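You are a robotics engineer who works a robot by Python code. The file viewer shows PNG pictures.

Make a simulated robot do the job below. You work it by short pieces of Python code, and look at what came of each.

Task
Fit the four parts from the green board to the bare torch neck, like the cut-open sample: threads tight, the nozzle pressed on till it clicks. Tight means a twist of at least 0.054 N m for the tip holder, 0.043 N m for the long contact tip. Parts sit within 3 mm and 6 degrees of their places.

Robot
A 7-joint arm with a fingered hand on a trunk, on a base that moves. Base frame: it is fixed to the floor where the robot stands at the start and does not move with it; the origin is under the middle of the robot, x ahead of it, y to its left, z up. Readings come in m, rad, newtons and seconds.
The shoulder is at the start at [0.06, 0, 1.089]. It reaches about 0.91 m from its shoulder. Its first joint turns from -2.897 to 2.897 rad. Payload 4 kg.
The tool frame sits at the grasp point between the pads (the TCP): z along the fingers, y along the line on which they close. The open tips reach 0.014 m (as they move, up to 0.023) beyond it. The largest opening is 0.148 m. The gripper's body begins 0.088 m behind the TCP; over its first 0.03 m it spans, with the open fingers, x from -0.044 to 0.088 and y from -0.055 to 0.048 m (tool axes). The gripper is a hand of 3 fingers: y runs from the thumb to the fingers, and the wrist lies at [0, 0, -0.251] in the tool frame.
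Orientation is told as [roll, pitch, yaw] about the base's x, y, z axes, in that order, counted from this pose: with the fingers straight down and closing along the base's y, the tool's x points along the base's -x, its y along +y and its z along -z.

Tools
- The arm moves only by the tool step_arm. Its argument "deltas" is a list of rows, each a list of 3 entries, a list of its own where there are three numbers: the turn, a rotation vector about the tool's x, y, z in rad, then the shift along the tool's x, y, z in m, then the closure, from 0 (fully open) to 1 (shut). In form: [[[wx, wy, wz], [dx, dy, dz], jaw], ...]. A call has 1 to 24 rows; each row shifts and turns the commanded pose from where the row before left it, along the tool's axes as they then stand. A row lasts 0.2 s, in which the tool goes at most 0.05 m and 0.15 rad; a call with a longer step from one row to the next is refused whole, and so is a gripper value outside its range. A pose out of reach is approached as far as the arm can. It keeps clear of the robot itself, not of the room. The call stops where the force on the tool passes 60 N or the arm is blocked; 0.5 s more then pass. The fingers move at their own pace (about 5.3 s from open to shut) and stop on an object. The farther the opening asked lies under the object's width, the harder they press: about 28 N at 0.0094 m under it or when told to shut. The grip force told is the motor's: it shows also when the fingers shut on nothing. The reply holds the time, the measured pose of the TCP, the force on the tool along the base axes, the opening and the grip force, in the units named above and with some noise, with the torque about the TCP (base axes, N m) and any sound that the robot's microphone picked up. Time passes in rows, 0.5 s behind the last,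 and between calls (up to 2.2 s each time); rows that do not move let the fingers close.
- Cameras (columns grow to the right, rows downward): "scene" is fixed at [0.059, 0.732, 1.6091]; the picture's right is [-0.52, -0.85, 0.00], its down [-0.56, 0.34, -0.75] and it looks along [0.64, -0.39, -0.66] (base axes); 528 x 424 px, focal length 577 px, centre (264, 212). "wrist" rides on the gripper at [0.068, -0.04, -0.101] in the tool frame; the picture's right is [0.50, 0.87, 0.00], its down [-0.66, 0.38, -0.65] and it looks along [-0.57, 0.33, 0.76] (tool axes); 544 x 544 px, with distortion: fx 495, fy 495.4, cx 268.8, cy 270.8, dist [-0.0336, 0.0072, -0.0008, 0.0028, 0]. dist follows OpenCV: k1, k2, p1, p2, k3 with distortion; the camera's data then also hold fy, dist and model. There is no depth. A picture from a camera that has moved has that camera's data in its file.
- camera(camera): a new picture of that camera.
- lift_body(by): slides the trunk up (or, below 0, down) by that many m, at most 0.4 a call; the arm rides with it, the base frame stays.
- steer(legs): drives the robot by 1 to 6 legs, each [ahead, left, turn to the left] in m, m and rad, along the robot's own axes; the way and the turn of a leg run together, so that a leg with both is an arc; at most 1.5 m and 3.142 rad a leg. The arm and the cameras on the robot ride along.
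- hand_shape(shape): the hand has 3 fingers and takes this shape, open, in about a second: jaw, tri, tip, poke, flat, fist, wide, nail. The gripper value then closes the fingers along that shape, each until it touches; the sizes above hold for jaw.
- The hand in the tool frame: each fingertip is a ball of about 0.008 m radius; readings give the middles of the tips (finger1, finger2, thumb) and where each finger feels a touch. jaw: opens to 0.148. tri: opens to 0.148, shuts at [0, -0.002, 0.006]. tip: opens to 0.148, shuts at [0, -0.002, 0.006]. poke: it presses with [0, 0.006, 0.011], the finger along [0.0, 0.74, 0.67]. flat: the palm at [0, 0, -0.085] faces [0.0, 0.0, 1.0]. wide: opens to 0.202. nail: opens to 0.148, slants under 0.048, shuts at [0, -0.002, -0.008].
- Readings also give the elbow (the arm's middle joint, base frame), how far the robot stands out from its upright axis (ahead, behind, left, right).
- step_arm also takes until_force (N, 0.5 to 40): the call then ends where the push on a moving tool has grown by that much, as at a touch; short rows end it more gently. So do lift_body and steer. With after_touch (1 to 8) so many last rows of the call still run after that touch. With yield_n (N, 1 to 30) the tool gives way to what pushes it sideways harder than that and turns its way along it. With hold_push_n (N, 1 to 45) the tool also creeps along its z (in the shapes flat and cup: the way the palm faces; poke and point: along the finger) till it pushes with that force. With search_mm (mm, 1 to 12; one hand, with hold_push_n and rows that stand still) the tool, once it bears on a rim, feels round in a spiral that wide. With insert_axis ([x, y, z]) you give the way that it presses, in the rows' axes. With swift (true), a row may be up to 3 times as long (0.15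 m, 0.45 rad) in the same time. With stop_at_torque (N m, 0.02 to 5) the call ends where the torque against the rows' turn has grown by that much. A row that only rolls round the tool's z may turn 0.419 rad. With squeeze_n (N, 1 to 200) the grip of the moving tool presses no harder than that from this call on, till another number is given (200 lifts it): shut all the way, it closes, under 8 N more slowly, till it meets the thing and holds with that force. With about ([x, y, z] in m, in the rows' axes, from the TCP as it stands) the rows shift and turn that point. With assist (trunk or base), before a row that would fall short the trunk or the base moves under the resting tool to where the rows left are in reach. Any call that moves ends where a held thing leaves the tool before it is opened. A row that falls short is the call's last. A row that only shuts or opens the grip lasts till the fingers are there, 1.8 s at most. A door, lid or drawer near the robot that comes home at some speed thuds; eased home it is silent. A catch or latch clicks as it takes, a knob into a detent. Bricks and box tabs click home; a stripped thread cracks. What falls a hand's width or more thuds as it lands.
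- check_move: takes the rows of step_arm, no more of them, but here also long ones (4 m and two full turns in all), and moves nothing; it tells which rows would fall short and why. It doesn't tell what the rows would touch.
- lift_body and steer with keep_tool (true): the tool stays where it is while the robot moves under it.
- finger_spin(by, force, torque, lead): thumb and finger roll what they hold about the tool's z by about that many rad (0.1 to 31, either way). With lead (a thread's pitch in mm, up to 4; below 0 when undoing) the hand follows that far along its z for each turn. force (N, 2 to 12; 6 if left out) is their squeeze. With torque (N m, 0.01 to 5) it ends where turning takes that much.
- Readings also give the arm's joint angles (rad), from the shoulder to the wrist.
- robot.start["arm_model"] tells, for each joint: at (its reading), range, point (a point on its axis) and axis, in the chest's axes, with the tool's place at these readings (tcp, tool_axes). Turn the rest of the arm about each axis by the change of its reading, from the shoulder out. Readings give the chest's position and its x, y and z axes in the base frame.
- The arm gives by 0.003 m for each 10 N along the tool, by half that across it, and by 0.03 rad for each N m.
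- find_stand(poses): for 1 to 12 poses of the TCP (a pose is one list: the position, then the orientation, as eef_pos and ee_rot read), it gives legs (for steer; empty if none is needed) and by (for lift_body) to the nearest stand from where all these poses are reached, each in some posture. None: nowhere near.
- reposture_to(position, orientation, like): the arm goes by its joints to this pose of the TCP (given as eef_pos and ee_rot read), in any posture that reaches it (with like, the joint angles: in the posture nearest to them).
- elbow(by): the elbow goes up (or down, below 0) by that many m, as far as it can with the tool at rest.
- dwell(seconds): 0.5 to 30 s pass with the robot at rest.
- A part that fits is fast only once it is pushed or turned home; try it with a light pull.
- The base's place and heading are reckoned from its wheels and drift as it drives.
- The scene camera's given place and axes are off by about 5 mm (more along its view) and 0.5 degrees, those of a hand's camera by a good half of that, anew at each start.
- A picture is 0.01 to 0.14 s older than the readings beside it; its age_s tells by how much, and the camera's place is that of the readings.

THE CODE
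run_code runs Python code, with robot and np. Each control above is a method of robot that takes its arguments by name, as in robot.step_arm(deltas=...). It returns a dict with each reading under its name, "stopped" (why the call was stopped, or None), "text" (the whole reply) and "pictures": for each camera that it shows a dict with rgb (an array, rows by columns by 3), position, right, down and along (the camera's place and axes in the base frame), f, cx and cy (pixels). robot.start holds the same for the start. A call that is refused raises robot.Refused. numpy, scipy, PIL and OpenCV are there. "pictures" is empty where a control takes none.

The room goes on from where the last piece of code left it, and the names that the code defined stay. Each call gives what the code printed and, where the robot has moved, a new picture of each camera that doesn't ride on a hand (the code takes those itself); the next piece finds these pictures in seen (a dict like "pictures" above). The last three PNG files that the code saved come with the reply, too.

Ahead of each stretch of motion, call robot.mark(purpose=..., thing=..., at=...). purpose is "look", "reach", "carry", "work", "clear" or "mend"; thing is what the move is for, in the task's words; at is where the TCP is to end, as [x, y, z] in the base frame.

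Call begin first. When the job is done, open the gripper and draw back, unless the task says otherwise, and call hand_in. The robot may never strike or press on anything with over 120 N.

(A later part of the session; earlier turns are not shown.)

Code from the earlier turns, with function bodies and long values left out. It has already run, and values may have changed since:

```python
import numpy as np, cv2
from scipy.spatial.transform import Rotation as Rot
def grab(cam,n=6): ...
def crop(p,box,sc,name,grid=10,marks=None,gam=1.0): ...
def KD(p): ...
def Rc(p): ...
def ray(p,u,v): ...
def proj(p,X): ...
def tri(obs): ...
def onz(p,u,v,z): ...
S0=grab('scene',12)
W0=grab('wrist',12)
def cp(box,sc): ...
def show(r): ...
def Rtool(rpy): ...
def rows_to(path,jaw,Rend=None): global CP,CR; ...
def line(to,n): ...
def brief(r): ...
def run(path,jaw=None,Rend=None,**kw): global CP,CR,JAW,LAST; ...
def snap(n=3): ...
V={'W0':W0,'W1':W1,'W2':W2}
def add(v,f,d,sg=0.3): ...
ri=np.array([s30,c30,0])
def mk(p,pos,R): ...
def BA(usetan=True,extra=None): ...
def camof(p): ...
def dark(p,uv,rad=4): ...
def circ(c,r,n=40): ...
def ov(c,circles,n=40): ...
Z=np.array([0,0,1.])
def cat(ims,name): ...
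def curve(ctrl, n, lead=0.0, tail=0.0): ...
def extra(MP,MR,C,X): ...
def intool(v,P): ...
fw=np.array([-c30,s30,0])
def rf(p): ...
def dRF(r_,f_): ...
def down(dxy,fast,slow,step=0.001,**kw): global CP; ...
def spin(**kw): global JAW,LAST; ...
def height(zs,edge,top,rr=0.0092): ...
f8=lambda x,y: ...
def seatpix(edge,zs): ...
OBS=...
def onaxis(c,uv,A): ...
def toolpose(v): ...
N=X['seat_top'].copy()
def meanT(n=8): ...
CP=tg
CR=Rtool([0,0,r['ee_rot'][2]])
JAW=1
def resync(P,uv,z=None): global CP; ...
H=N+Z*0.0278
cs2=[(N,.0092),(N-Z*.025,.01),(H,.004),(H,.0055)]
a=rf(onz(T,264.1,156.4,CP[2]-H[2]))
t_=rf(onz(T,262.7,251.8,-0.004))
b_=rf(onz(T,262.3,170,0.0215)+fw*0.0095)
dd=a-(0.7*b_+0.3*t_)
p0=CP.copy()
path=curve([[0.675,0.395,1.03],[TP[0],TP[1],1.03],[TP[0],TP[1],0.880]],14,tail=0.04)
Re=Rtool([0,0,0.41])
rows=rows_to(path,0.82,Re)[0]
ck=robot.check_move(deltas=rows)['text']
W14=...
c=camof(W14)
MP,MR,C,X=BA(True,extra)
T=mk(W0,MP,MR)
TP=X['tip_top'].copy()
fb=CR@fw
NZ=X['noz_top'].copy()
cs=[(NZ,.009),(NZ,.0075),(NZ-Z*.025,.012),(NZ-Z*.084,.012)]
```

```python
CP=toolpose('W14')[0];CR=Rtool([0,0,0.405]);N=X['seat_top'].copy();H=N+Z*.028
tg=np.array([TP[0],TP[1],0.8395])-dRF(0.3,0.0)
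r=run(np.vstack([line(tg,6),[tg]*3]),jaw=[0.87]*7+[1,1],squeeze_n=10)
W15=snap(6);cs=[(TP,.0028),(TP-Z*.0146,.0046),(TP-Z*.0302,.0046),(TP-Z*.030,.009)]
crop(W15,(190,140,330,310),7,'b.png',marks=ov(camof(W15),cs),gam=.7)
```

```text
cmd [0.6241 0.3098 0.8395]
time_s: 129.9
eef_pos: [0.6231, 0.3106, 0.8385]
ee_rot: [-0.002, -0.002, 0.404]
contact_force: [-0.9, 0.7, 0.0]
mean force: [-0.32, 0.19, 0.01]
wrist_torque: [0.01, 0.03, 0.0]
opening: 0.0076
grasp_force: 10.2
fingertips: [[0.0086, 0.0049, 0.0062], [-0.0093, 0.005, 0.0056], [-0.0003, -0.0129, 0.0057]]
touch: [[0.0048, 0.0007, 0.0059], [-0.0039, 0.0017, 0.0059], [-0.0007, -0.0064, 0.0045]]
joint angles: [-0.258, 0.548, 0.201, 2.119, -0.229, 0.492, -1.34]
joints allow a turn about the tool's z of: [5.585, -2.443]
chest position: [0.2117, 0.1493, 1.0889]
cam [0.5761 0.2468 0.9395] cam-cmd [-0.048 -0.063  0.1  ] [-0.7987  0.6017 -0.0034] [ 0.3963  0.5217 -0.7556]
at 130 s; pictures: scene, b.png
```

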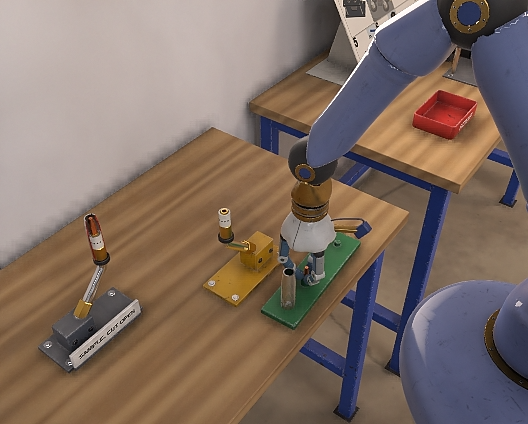

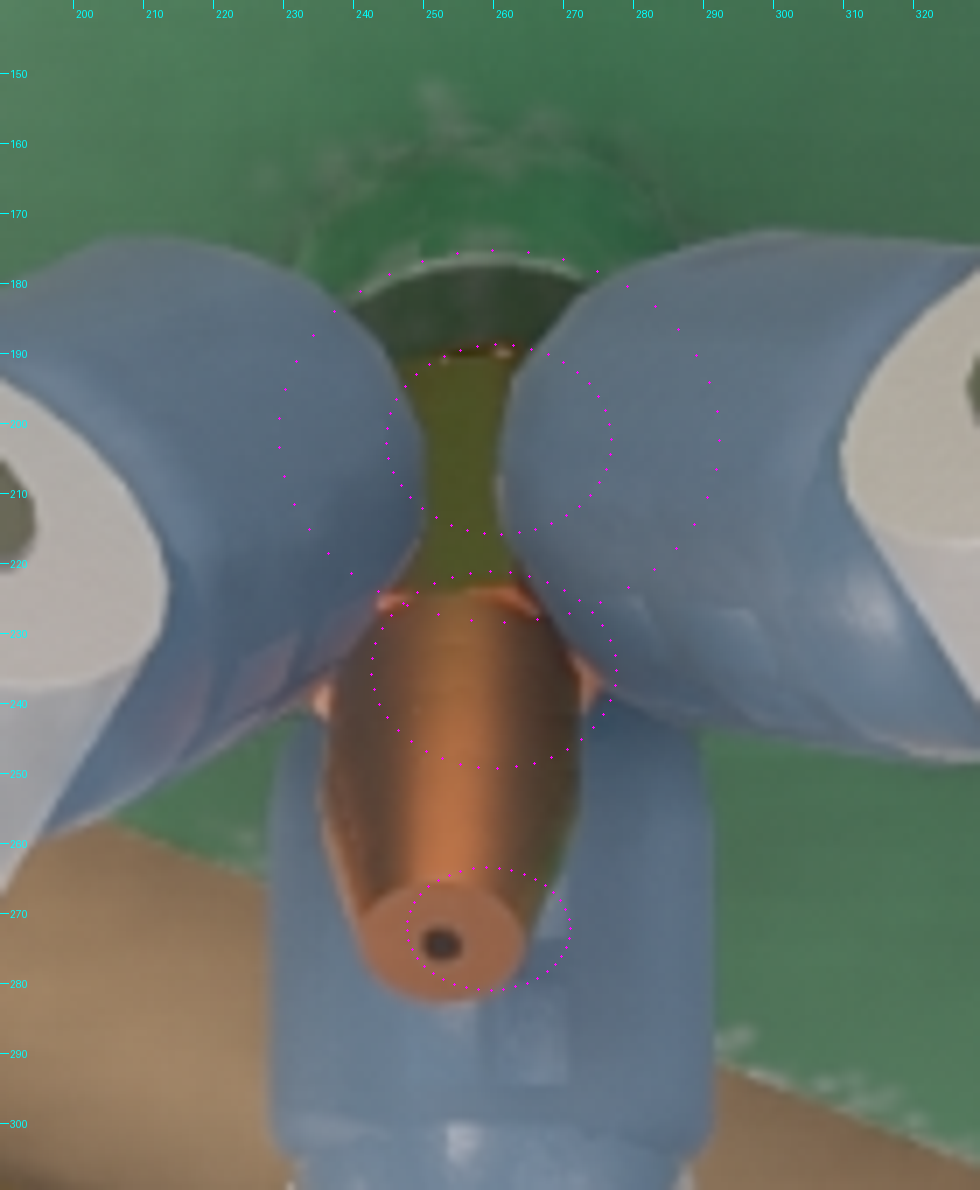

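```python
robot.mark(purpose='carry',thing='contact tip',at=[N[0],N[1],1.008])
tg=np.array([N[0],N[1],1.034])+dRF(1.0,0)
path=curve([[CP[0],CP[1],1.02],[0.655,0.36,1.055],tg],19,lead=0.08)
ck=robot.check_move(deltas=rows_to(path,1)[0])['text'];print(ck)
cs2=[(N-Z*.025,.01),(H,.004),(N+Z*.0255,.0095)]
if 'every row' in ck:
    r=run(path)
    W16=snap(8);crop(W16,(200,90,320,300),7,'b.png',marks=ov(camof(W16),cs2),gam=.8)
    S2=grab('scene',8);crop(S2,(195,165,255,245),14,'a.png')
```

```text
every row is in reach
fingertips at the last pose, as now bent (base frame): [[0.683, 0.431, 1.028], [0.699, 0.438, 1.028], [0.698, 0.419, 1.029]]
cmd [0.694  0.4292 1.034 ]
time_s: 134.1
eef_pos: [0.6941, 0.4308, 1.0344]
ee_rot: [-0.002, -0.002, 0.404]
contact_force: [0.3, 0.8, -0.4]
wrist_torque: [0.01, 0.0, -0.01]
opening: 0.0078
grasp_force: 10.2
fingertips: [[0.0093, 0.0034, 0.0061], [-0.0093, 0.005, 0.0056], [-0.0003, -0.0129, 0.0057]]
touch: [[0.0037, 0.0011, 0.0063], [-0.0033, 0.0018, 0.0058], [-0.0008, -0.0052, 0.0048]]
joint angles: [-0.358, 0.511, 0.332, 1.447, -0.176, 1.21, -1.258]
joints allow a turn about the tool's z of: [5.061, -2.269]
chest position: [0.2117, 0.1492, 1.0889]
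cam [0.6461 0.3662 1.1357] cam-cmd [-0.0479 -0.063   0.1017] [-0.7986  0.6018 -0.0033] [ 0.3953  0.5204 -0.7569]
at 134 s; pictures: scene, b.png, a.png
```

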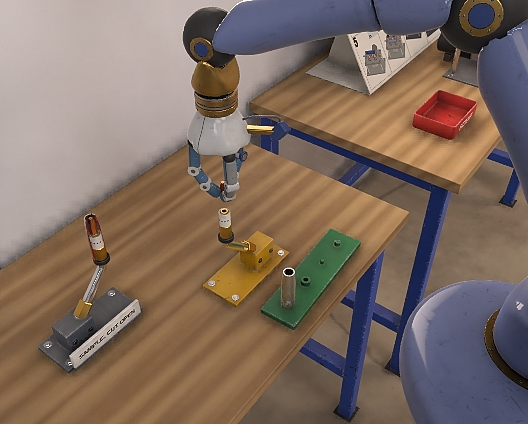

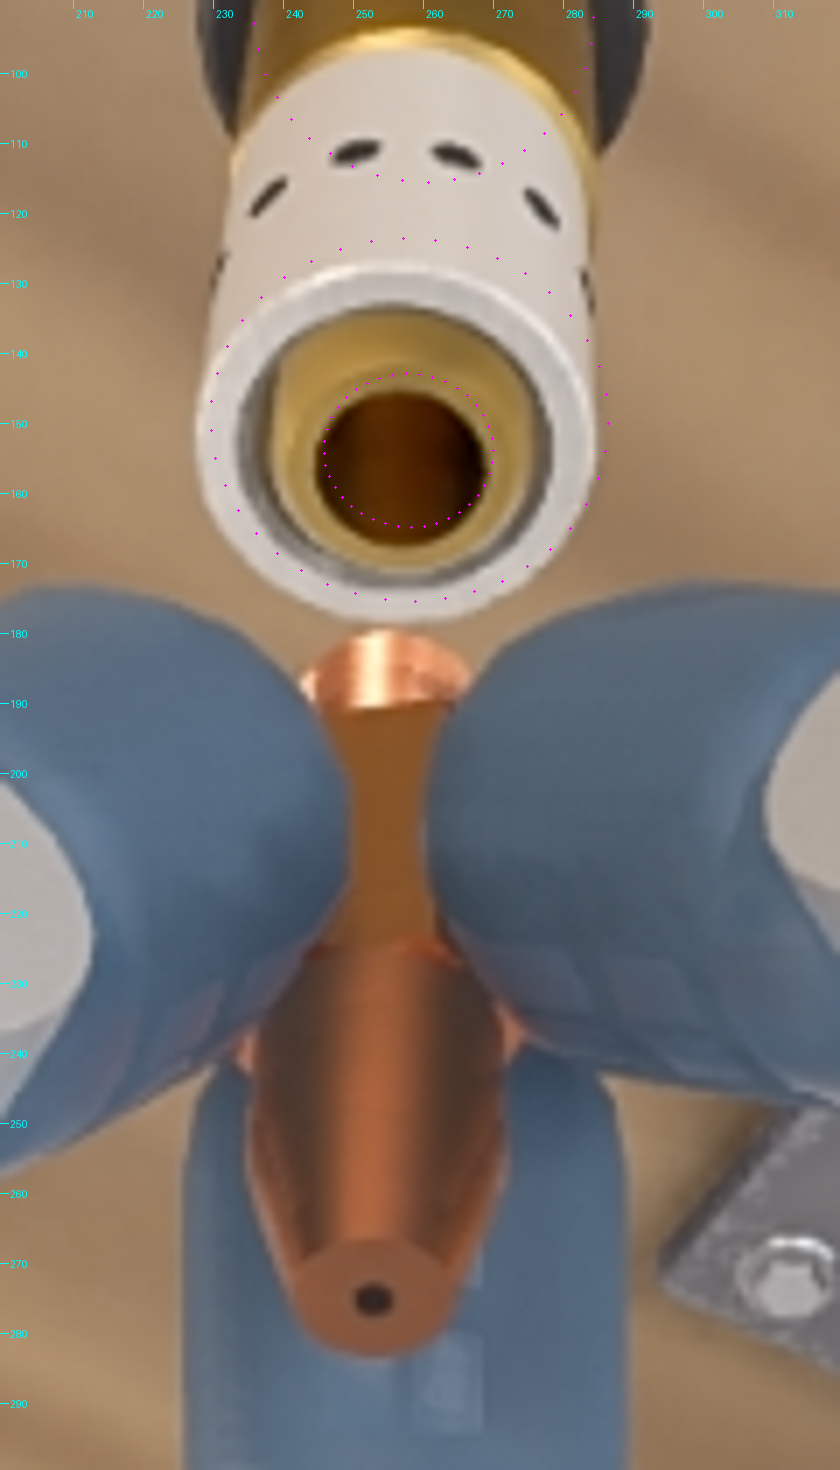

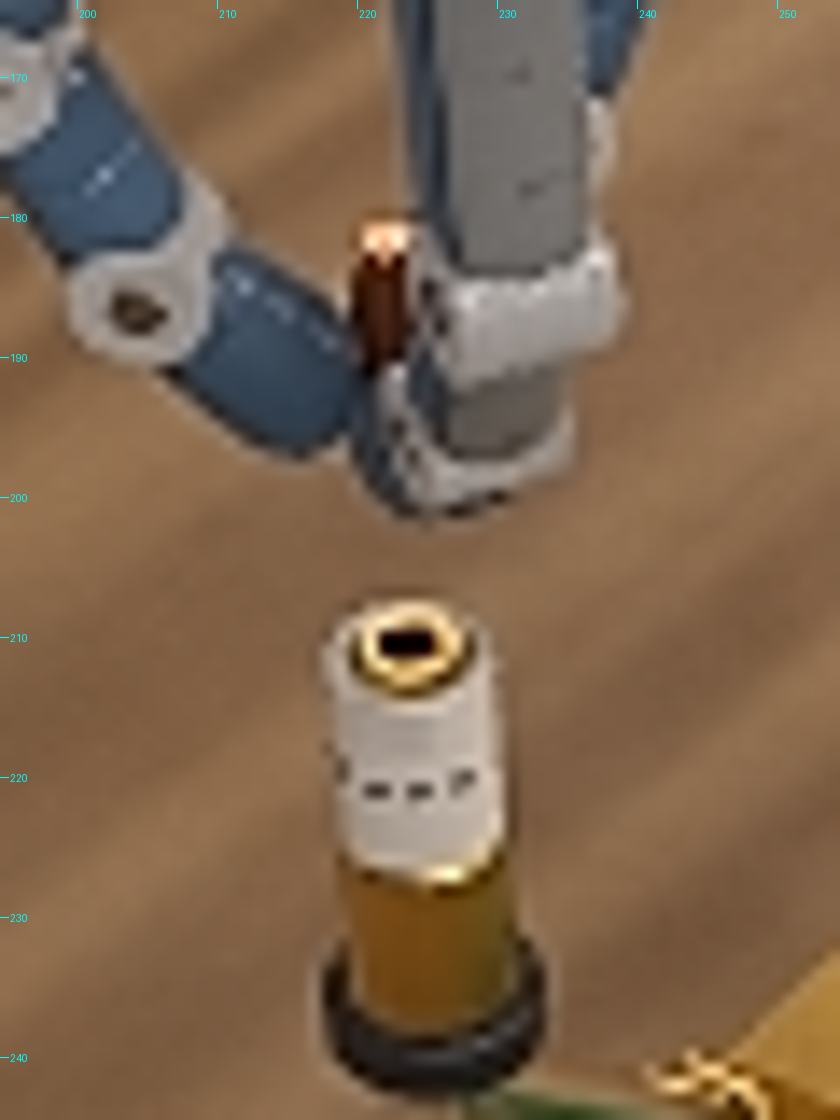

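```python
a=rf(onz(T,256.8,156.5,CP[2]-H[2]))
t_=rf(onz(T,252.9,275.2,-0.0127));b_=rf(onz(T,254.7,190.4,0.0175)+fw*0.0046);m_=rf(onz(T,253.8,223.6,0.0019)+fw*0.0046)
print('holder',a,'top',t_,'hex top',m_,'shoulder',b_)
for L in(.005,.006,.007,.008): print(L,rf(onz(T,254.8,179.2,0.0175+L)+fw*0.0038))
q=onaxis(C['S'],(222,181.3),H);print('scene: top',(q-H)*1000,'hole',(onaxis(C['S'],(223.7,210.4),H)-H)*1000, CR@fw,CR@ri)
```

```text
holder [-1.3817  0.903  46.4512] top [ -1.2649   0.9245 -12.7   ] hex top [-1.2638  0.7512  1.9   ] shoulder [-1.3578  0.5379 17.5   ]
0.005 [-1.4228 -0.8958 22.5   ]
0.006 [-1.456  -0.3019 23.5   ]
0.007 [-1.4893  0.292  24.5   ]
0.008 [-1.5225  0.8859 25.5   ]
scene: top [ 0.0145  0.0305 60.4001] hole [0.2105 0.4422 0.4381] [0.599  0.8008 0.    ] [-0.8008  0.599   0.    ]
at 134 s; pictures: none, as the robot has not moved
```

```python
r=down(dRF(0.05,0.3),0.020,0.011,until_force=3)
W17=snap(6);crop(W17,(200,100,320,300),7,'b.png',marks=ov(camof(W17),cs2),gam=.8)
```

```text
cmd [0.6942 0.4294 1.003 ]
time_s: 137.2
eef_pos: [0.6948, 0.4307, 1.007]
ee_rot: [-0.002, -0.004, 0.404]
contact_force: [0.7, 0.2, 2.0]
wrist_torque: [0.01, -0.01, 0.03]
opening: 0.0081
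grasp_force: 10.3
fingertips: [[0.009, 0.0046, 0.0055], [-0.0093, 0.0042, 0.006], [-0.0003, -0.0129, 0.0057]]
touch: [[0.0038, 0.0012, 0.0057], [-0.0035, 0.0019, 0.0052], [-0.0009, -0.0071, 0.0053]]
joint angles: [-0.36, 0.539, 0.328, 1.491, -0.187, 1.141, -1.25]
joints allow a turn about the tool's z of: [5.061, -2.269]
chest position: [0.2117, 0.1492, 1.0889]
stopped in row 13: the force on the tool changed by as much as was asked; the commanded pose now lies on the row's line, as far along as the tool got
cam [0.6461 0.3668 1.1103] cam-cmd [-0.0481 -0.0626  0.1033] [-0.7991  0.6013 -0.004 ] [ 0.3956  0.5206 -0.7566]
at 137 s; pictures: scene, b.png
```

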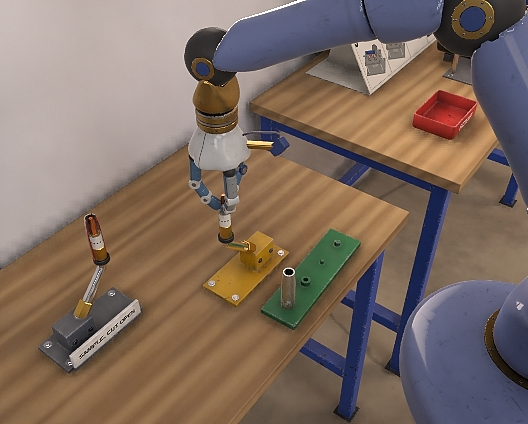

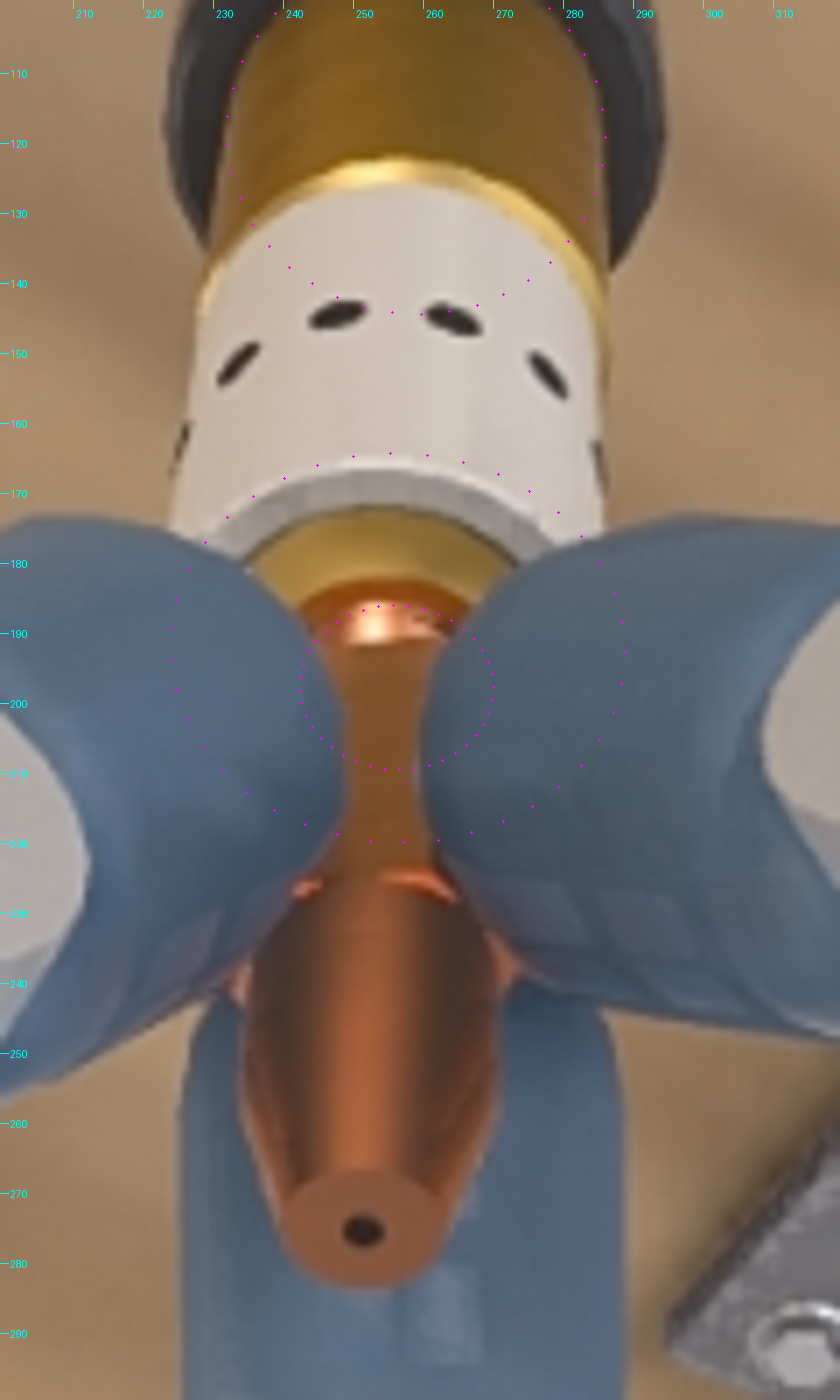

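```python
robot.mark(purpose='work',thing='contact tip',at=[N[0],N[1],1.005])
CP[2]=1.0083
height(CP[2]-N[2],(256.5,122.0),(251.4,275.4),rr=0.0104)
ab=(ri*-1.5+fw*0.7)/1000
r=robot.step_arm(deltas=[[[0,0,0.147],[0,0,0],1]]*24,about=ab.tolist(),hold_push_n=2);LAST=r;brief(r)
A=CP+CR@ab;CR=CR@Rot.from_rotvec([0,0,0.147*24]).as_matrix();CP=A-CR@ab;CP[2]-=0.0005;print(CP)
W18=snap(6);crop(W18,(200,100,320,300),7,'b.png',marks=ov(camof(W18),cs2),gam=.8)
```

```text
seat [-1.332   0.258  48.7512] top [ -1.5894   0.258  -13.5187] h 62.26994124596609
time_s: 142.4
eef_pos: [0.6948, 0.4286, 1.0066]
ee_rot: [0.0, -0.003, -3.122]
contact_force: [-2.6, -2.9, 1.2]
wrist_torque: [-0.04, 0.01, -0.02]
opening: 0.0089
grasp_force: 10.0
fingertips: [[0.0077, 0.0053, 0.0045], [-0.0092, 0.0047, 0.0061], [-0.0003, -0.0129, 0.0057]]
touch: [[0.0041, 0.0015, 0.0056], [-0.0053, 0.0019, 0.0064], [-0.001, -0.0054, 0.0045]]
joint angles: [-0.84, 0.552, -0.377, 1.482, 0.215, 1.152, 1.979]
joints allow a turn about the tool's z of: [1.571, -5.76]
chest position: [0.2113, 0.149, 1.0888]
[0.6972 0.4282 1.0078]
cam [0.7634 0.4684 1.1068] cam-cmd [0.0662 0.0402 0.099 ] [ 0.5149 -0.8573 -0.0015] [-0.5619 -0.3362 -0.7558]
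at 142 s; pictures: scene, b.png
```

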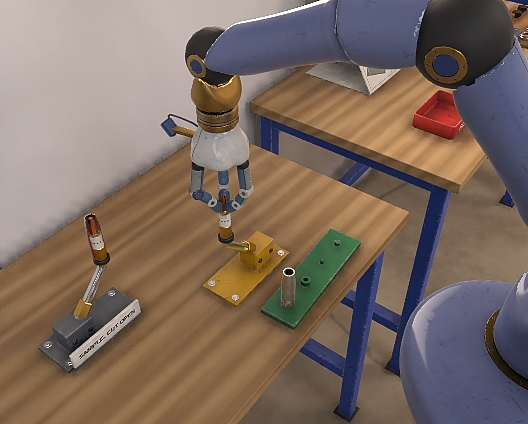

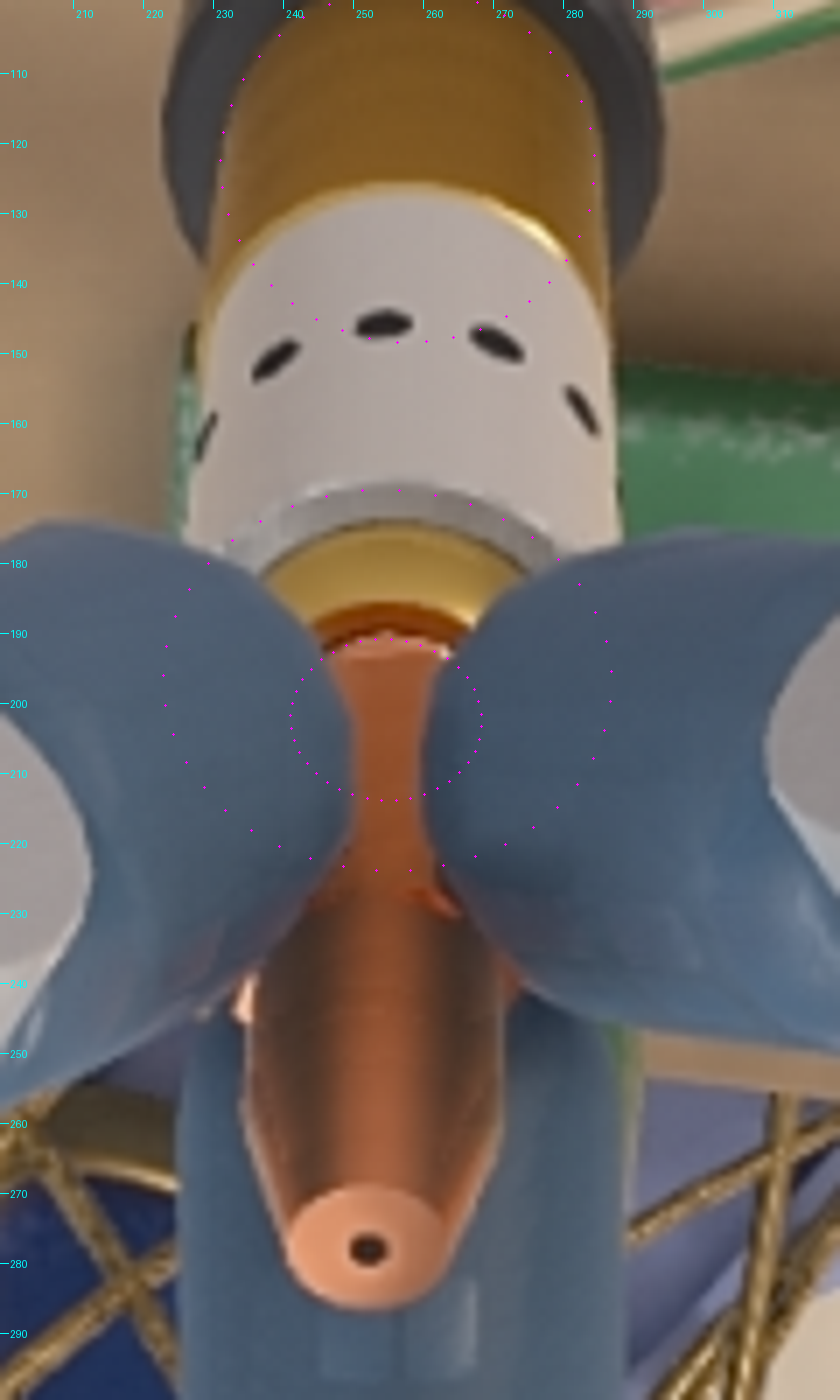

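```python
height(1.0072-N[2],(256.5,125.0),(252.2,278.1),rr=0.0104)
r=run(np.array([CP+dRF(-1.3,1.2)+Z*0.0005]),jaw=0.895)
r=spin(by=24,force=8,torque=0.065,lead=1.0)
CR=Rtool(r['ee_rot'])
W19=snap(6);crop(W19,(200,100,320,300),7,'b.png',marks=ov(camof(W19),cs2),gam=.8)
```

```text
seat [-1.3199  0.7724 47.6512] top [ -1.4009   0.7724 -13.9139] h 61.565108162657225
cmd [0.6955 0.4287 1.0083]
time_s: 143.0
eef_pos: [0.6933, 0.4292, 1.0078]
ee_rot: [0.0, -0.002, -3.12]
contact_force: [-0.2, -1.6, 0.5]
wrist_torque: [0.01, 0.02, 0.01]
opening: 0.0103
grasp_force: 0.1
fingertips: [[0.0104, 0.0061, 0.0064], [-0.0106, 0.0058, 0.0059], [-0.0004, -0.012, 0.0048]]
touch: [[0.0038, 0.0025, 0.0061], [-0.0053, 0.0033, 0.0062], -]
joint angles: [-0.843, 0.55, -0.377, 1.484, 0.213, 1.148, 1.981]
joints allow a turn about the tool's z of: [1.571, -5.76]
chest position: [0.2118, 0.1491, 1.0889]
time_s: 209.5
eef_pos: [0.694, 0.43, 0.9981]
ee_rot: [0.0, -0.012, 2.206]
contact_force: [-1.1, -0.1, 0.2]
mean force: [-0.03, -0.39, 0.27]
wrist_torque: [-0.01, -0.04, 0.06]
opening: 0.0143
grasp_force: 0.1
fingertips: [[0.0131, 0.0068, 0.006], [-0.0129, 0.0084, 0.0066], [-0.0003, -0.0143, 0.0064]]
joint angles: [-1.021, 0.614, -0.66, 1.499, 0.407, 1.168, 2.796]
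chest position: [0.2118, 0.1493, 1.0889]
fingers rolled: 16.825
strokes: 8
stopped: the twist at the wrist rose to the torque asked for
cam [0.7687 0.3953 1.1003] cam-cmd [ 0.0732 -0.0334  0.1022] [-0.4016 -0.9158 -0.0083] [-0.6029  0.2712 -0.7503]
at 210 s; pictures: scene, b.png
```

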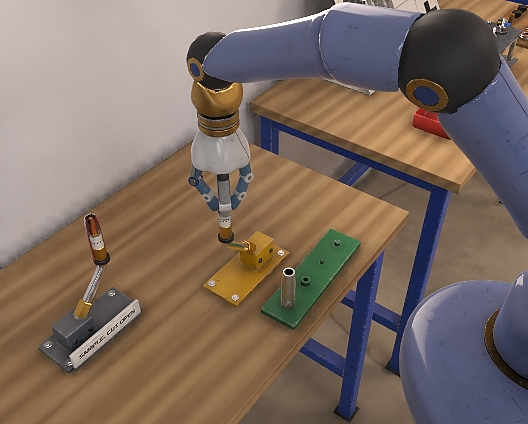

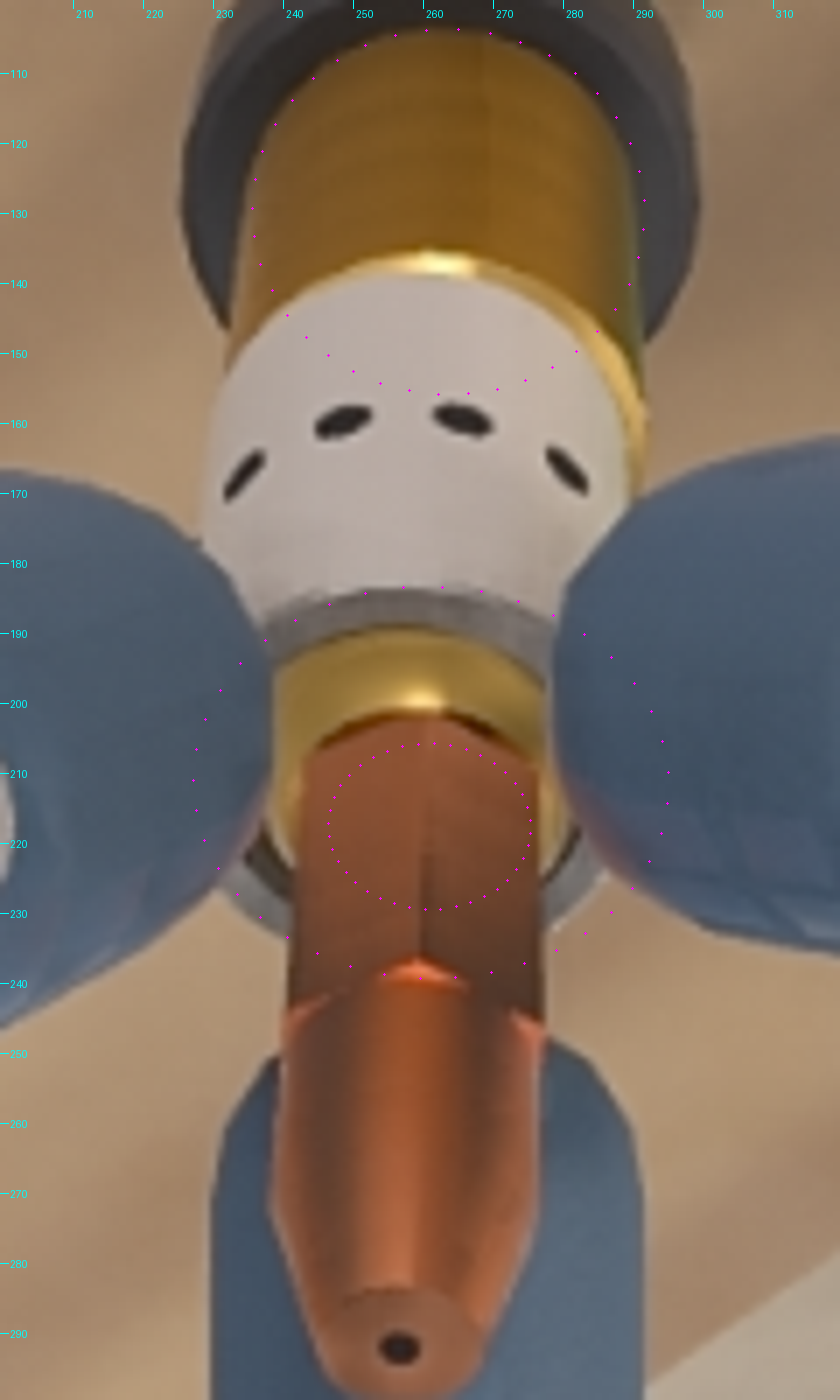

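```python
CP=np.array([0.6945,0.4290,0.9985])
c=mk(W19,CP+CR@MP,CR@MR)
e=onz(c,261.5,135.2,N[2]);fb=CR@fw;fb[2]=0;ctr=e+fb*0.0104;print('axis seen',ctr-N,'h',(onaxis(c,(256.6,292.2),ctr)-ctr)*1000)
CP[:2]-=(ctr-N)[:2]
robot.mark(purpose='work',thing='contact tip',at=[N[0],N[1],1.005])
Re=Rtool([0,0,2.206+1.571]);tg=np.array([N[0],N[1],1.005])+Re@(ri*0.0005)
r=run(line(tg,14)*0+CP+np.outer(np.arange(1,15)/14,tg-CP),jaw=0.875,Rend=Re)
W20=snap(6);crop(W20,(200,100,320,300),7,'b.png',marks=ov(camof(W20),cs2),gam=.8)
```

```text
axis seen [-0.0008  0.0005  0.    ] h [ 0.1303  0.2661 57.9295]
cmd [0.6953 0.4284 1.005 ]
time_s: 212.8
eef_pos: [0.6942, 0.4297, 1.007]
ee_rot: [0.0, -0.004, -2.507]
contact_force: [0.1, 0.5, 0.7]
wrist_torque: [-0.02, 0.0, 0.0]
opening: 0.0176
grasp_force: 0.0
fingertips: [[0.0148, 0.0082, 0.0065], [-0.0148, 0.0094, 0.0058], [0.0, -0.0166, 0.0061]]
joint angles: [-0.803, 0.541, -0.318, 1.485, 0.178, 1.147, 1.393]
joints allow a turn about the tool's z of: [2.094, -5.236]
chest position: [0.2118, 0.1493, 1.0889]
cam [0.7266 0.5014 1.1079] cam-cmd [0.0313 0.073  0.1029] [ 0.9155 -0.4023 -0.0018] [-0.2651 -0.5998 -0.7549]
at 213 s; pictures: scene, b.png
```

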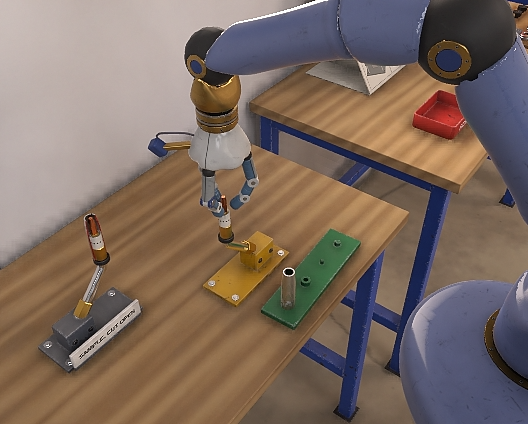

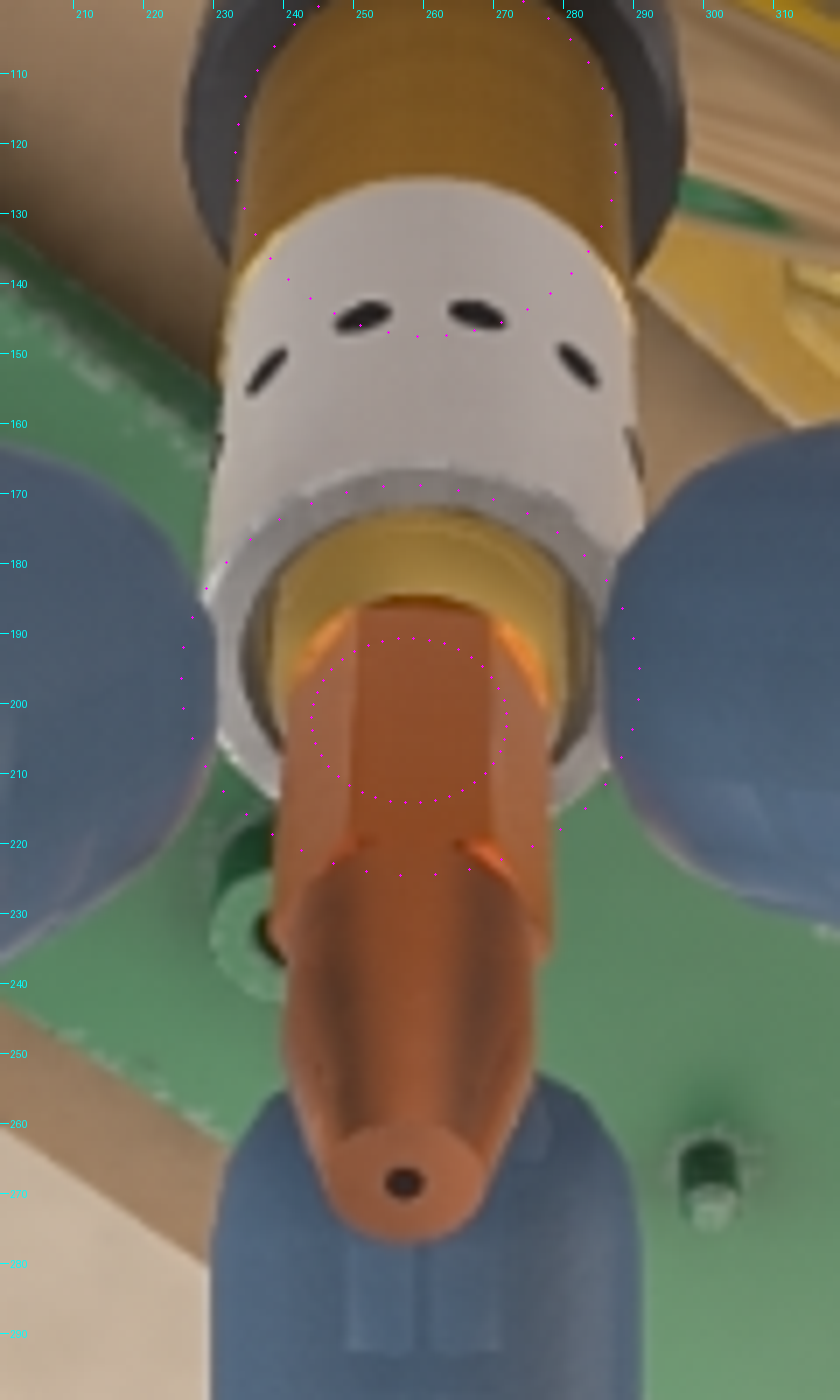

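```python
rows=[[[0,0,0],[0,0,0.0012],JAW]]+[[[0,0,0],[0,0,0],1]]*2+[[[0,0,0.03],[0,0,0],1]]*12
r=robot.step_arm(deltas=rows,squeeze_n=14,stop_at_torque=0.055);LAST=r;brief(r)
CP[2]=1.0048;CR=Rtool([0,0,r['ee_rot'][2]]);JAW=1
meanT(6)
W21=snap(6);crop(W21,(200,100,320,300),7,'b.png',gam=0.8)
```

```text
time_s: 217.6
eef_pos: [0.6944, 0.4282, 1.0054]
ee_rot: [0.0, 0.002, -2.863]
contact_force: [-0.3, 0.2, 1.1]
wrist_torque: [0.03, -0.03, 0.07]
opening: 0.0056
grasp_force: 13.9
fingertips: [[0.0095, 0.0038, 0.006], [-0.0085, 0.0056, 0.0054], [0.0002, -0.0098, 0.0054]]
touch: [[0.0051, 0.0018, 0.0053], [-0.0036, 0.0035, 0.0055], [0.0004, -0.0047, 0.0065]]
joint angles: [-0.853, 0.55, -0.387, 1.494, 0.22, 1.14, 1.717]
joints allow a turn about the tool's z of: [1.745, -5.585]
chest position: [0.2117, 0.1493, 1.0889]
stopped in row 15: the torque grew by the amount asked; the commanded pose is now the measured one
Tz [0.04 0.08 0.05 0.06 0.05 0.08] mean [ 0.0083 -0.005   0.06  ] F [-0.16    0.5517  0.6   ] grip 14.4
cam [0.7496 0.4859 1.1065] cam-cmd [0.0543 0.0575 0.1017] [ 0.7184 -0.6957  0.0019] [-0.4531 -0.4699 -0.7576]
at 221 s; pictures: scene, b.png
```

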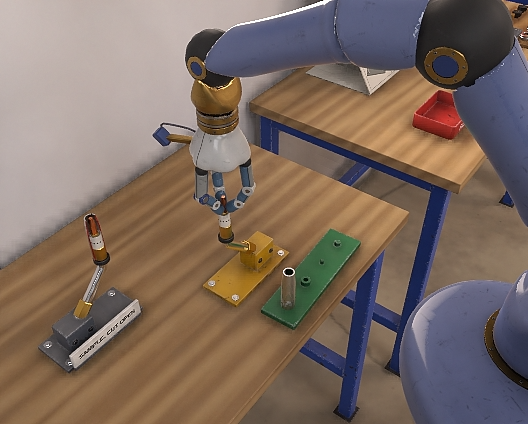

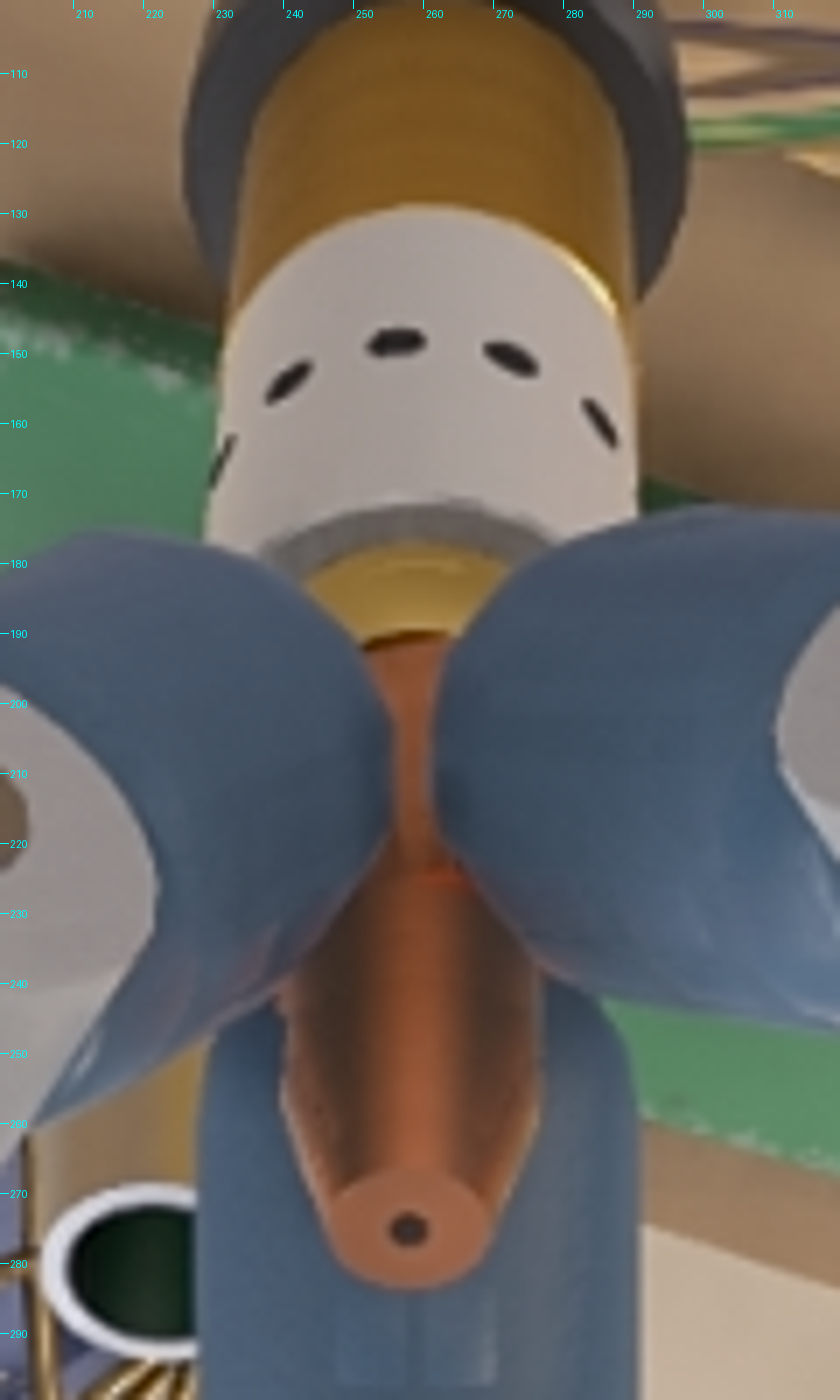

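```python
resync(N+Z*0.058,(257.9,275.2))
robot.mark(purpose='clear',thing='contact tip',at=[N[0],N[1],1.046])
p0=CP.copy()
r=run(np.vstack([[p0],line(p0+Z*0.041,6)]),jaw=[0.8]+[0.72]*6,Rend=Rtool([0,0,-2.35]))
robot.mark(purpose='reach',thing='nozzle',at=[NZ[0],NZ[1],0.867])
path=curve([[0.67,0.41,1.06],[NZ[0],NZ[1],1.07],[NZ[0],NZ[1],0.925]],23,tail=0.05)
Re=Rtool([0,0,-0.2]);rows=rows_to(path,0.72,Re)[0]
print(np.sum([q[0] for q in rows],0),max(np.linalg.norm(q[0]) for q in rows))
print(np.c_[np.linalg.norm(path[:,:2]-N[:2],axis=1),path[:,2]][::2])
ck=robot.check_move(deltas=rows)['text'];print(ck)
if 'every row' in ck:
    r=run(path,Rend=Re)
    W22=snap(6);cs=[(NZ,.0097),(NZ,.0078),(NZ-Z*.084,.012)];crop(W22,(0,0,544,544),2,'a.png',grid=50);crop(W22,(190,40,330,240),7,'b.png',marks=ov(camof(W22),cs),gam=.8)
```

```text
offset rf [ -0.0548   0.885  -12.7488] resync by [0.1964 0.7983 0.    ]
cmd [0.6955 0.4292 1.0458]
time_s: 223.5
eef_pos: [0.6945, 0.4289, 1.0464]
ee_rot: [0.003, 0.003, -2.35]
contact_force: [-0.9, 0.2, -0.4]
wrist_torque: [-0.01, 0.0, 0.0]
opening: 0.0402
grasp_force: 0.1
fingertips: [[0.0241, 0.014, 0.006], [-0.0248, 0.0134, 0.0055], [-0.0008, -0.0288, 0.0054]]
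joint angles: [-0.782, 0.499, -0.288, 1.424, 0.143, 1.234, 1.262]
joints allow a turn about the tool's z of: [2.269, -5.061]
chest position: [0.2118, 0.1492, 1.0889]
[ 0.    0.   -2.15] 0.1464650418248769
[[0.0001 1.0462]
 [0.0076 1.049 ]
 [0.0225 1.0528]
 [0.0442 1.0549]
 [0.0702 1.0511]
 [0.0951 1.0365]
 [0.1105 1.0115]
 [0.1157 0.984 ]
 [0.1159 0.9597]
 [0.1159 0.9409]
 [0.1159 0.9291]
 [0.1159 0.925 ]]
every row is in reach
fingertips at the last pose, as now bent (base frame): [[0.577, 0.383, 0.92], [0.625, 0.373, 0.92], [0.591, 0.336, 0.92]]
cmd [0.5984 0.3642 0.925 ]
time_s: 228.5
eef_pos: [0.5973, 0.3644, 0.9252]
ee_rot: [0.002, 0.002, -0.204]
contact_force: [-0.3, -0.4, 0.4]
wrist_torque: [0.01, 0.0, 0.0]
opening: 0.0402
grasp_force: 0.0
fingertips: [[0.0241, 0.014, 0.006], [-0.0248, 0.0134, 0.0055], [-0.0008, -0.0288, 0.0054]]
joint angles: [-0.525, 0.347, 0.065, 2.068, -0.03, 0.726, -0.757]
joints allow a turn about the tool's z of: [4.712, -3.142]
chest position: [0.2118, 0.1493, 1.0889]
cam [0.5233 0.3392 1.0256] cam-cmd [-0.0751 -0.025   0.1006] [-0.3151  0.949   0.0009] [ 0.6206  0.2068 -0.7564]
at 229 s; pictures: scene, a.png, b.png
```

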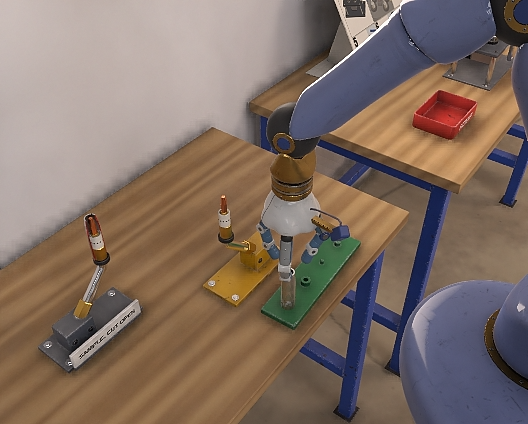

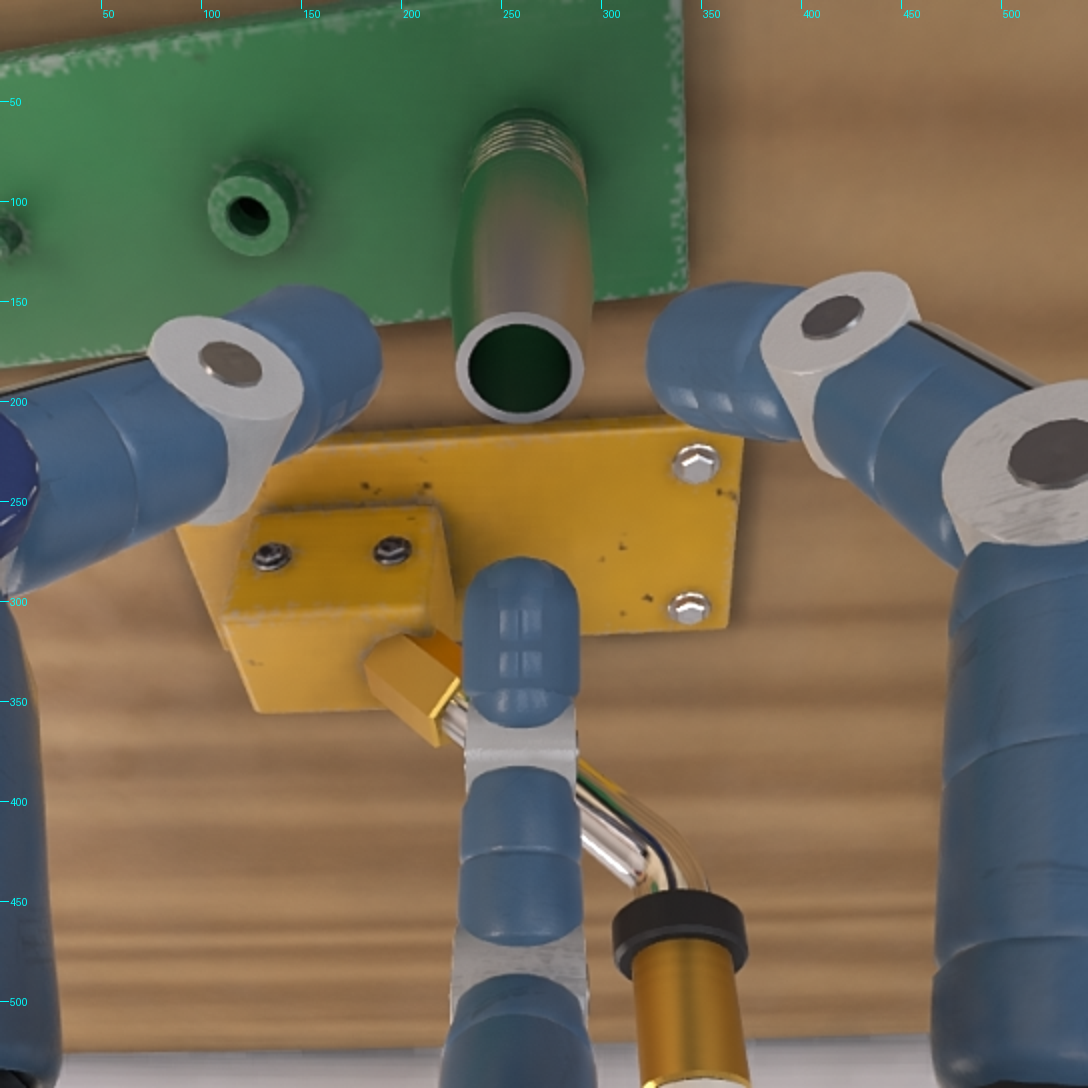

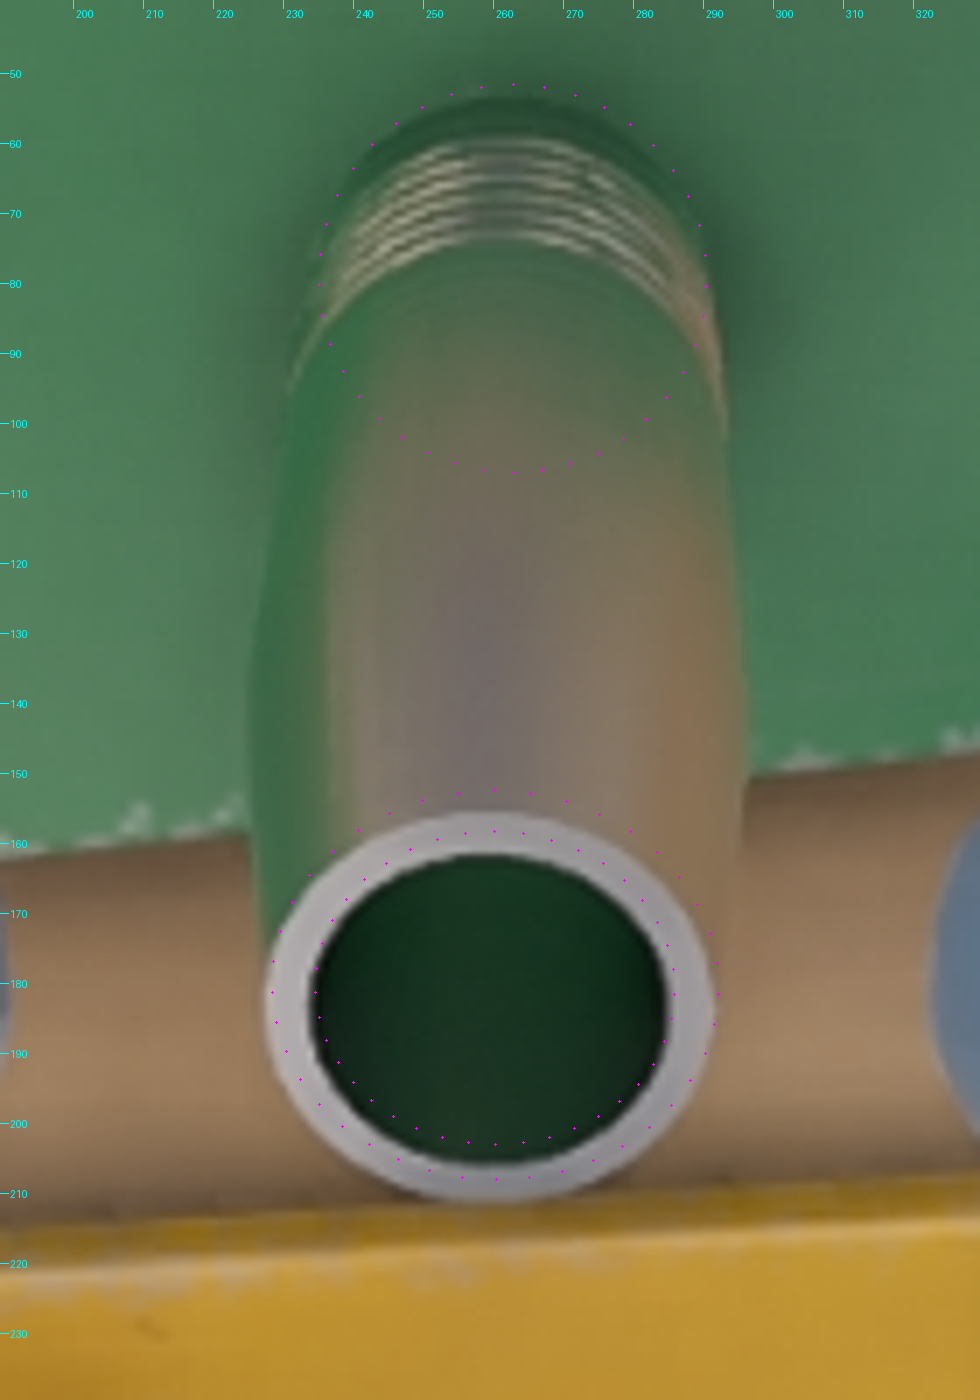

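```python
resync(NZ,(259.4,184.2))
print('bottom edge',rf(onz(T,262,53.2,0.925-0.812)))
tg=np.array([NZ[0],NZ[1],0.869])-dRF(0.3,0.3)
r=run(np.vstack([line(tg,7),[tg]*3]),jaw=[0.76]*8+[1,1],squeeze_n=22)
W23=snap(5)
crop(W23,(170,90,350,380),5,'b.png',marks=ov(camof(W23),cs),gam=.7)
```

```text
offset rf [-0.2719  0.9751 29.094 ] resync by [-1.0109 -0.0523  0.    ]
bottom edge [ -0.2444 -11.3917 113.    ]
cmd [0.5982 0.3639 0.869 ]
time_s: 231.6
eef_pos: [0.5979, 0.3638, 0.8677]
ee_rot: [0.002, 0.002, -0.204]
contact_force: [0.5, 0.7, 0.0]
mean force: [-0.02, 0.21, 0.28]
wrist_torque: [-0.03, 0.0, 0.01]
opening: 0.0198
grasp_force: 15.3
fingertips: [[0.0152, 0.008, 0.006], [-0.0152, 0.0088, 0.0063], [-0.0003, -0.0172, 0.0053]]
touch: [[0.0111, 0.0051, 0.006], [-0.01, 0.0067, 0.0061], [-0.0001, -0.0121, 0.0055]]
joint angles: [-0.559, 0.471, 0.024, 2.098, -0.017, 0.571, -0.771]
joints allow a turn about the tool's z of: [4.712, -3.142]
chest position: [0.2118, 0.1493, 1.0883]
cam [0.5237 0.3379 0.9677] cam-cmd [-0.0745 -0.026   0.0987] [-0.3151  0.949   0.0027] [ 0.6203  0.2081 -0.7562]
at 232 s; pictures: scene, b.png
```

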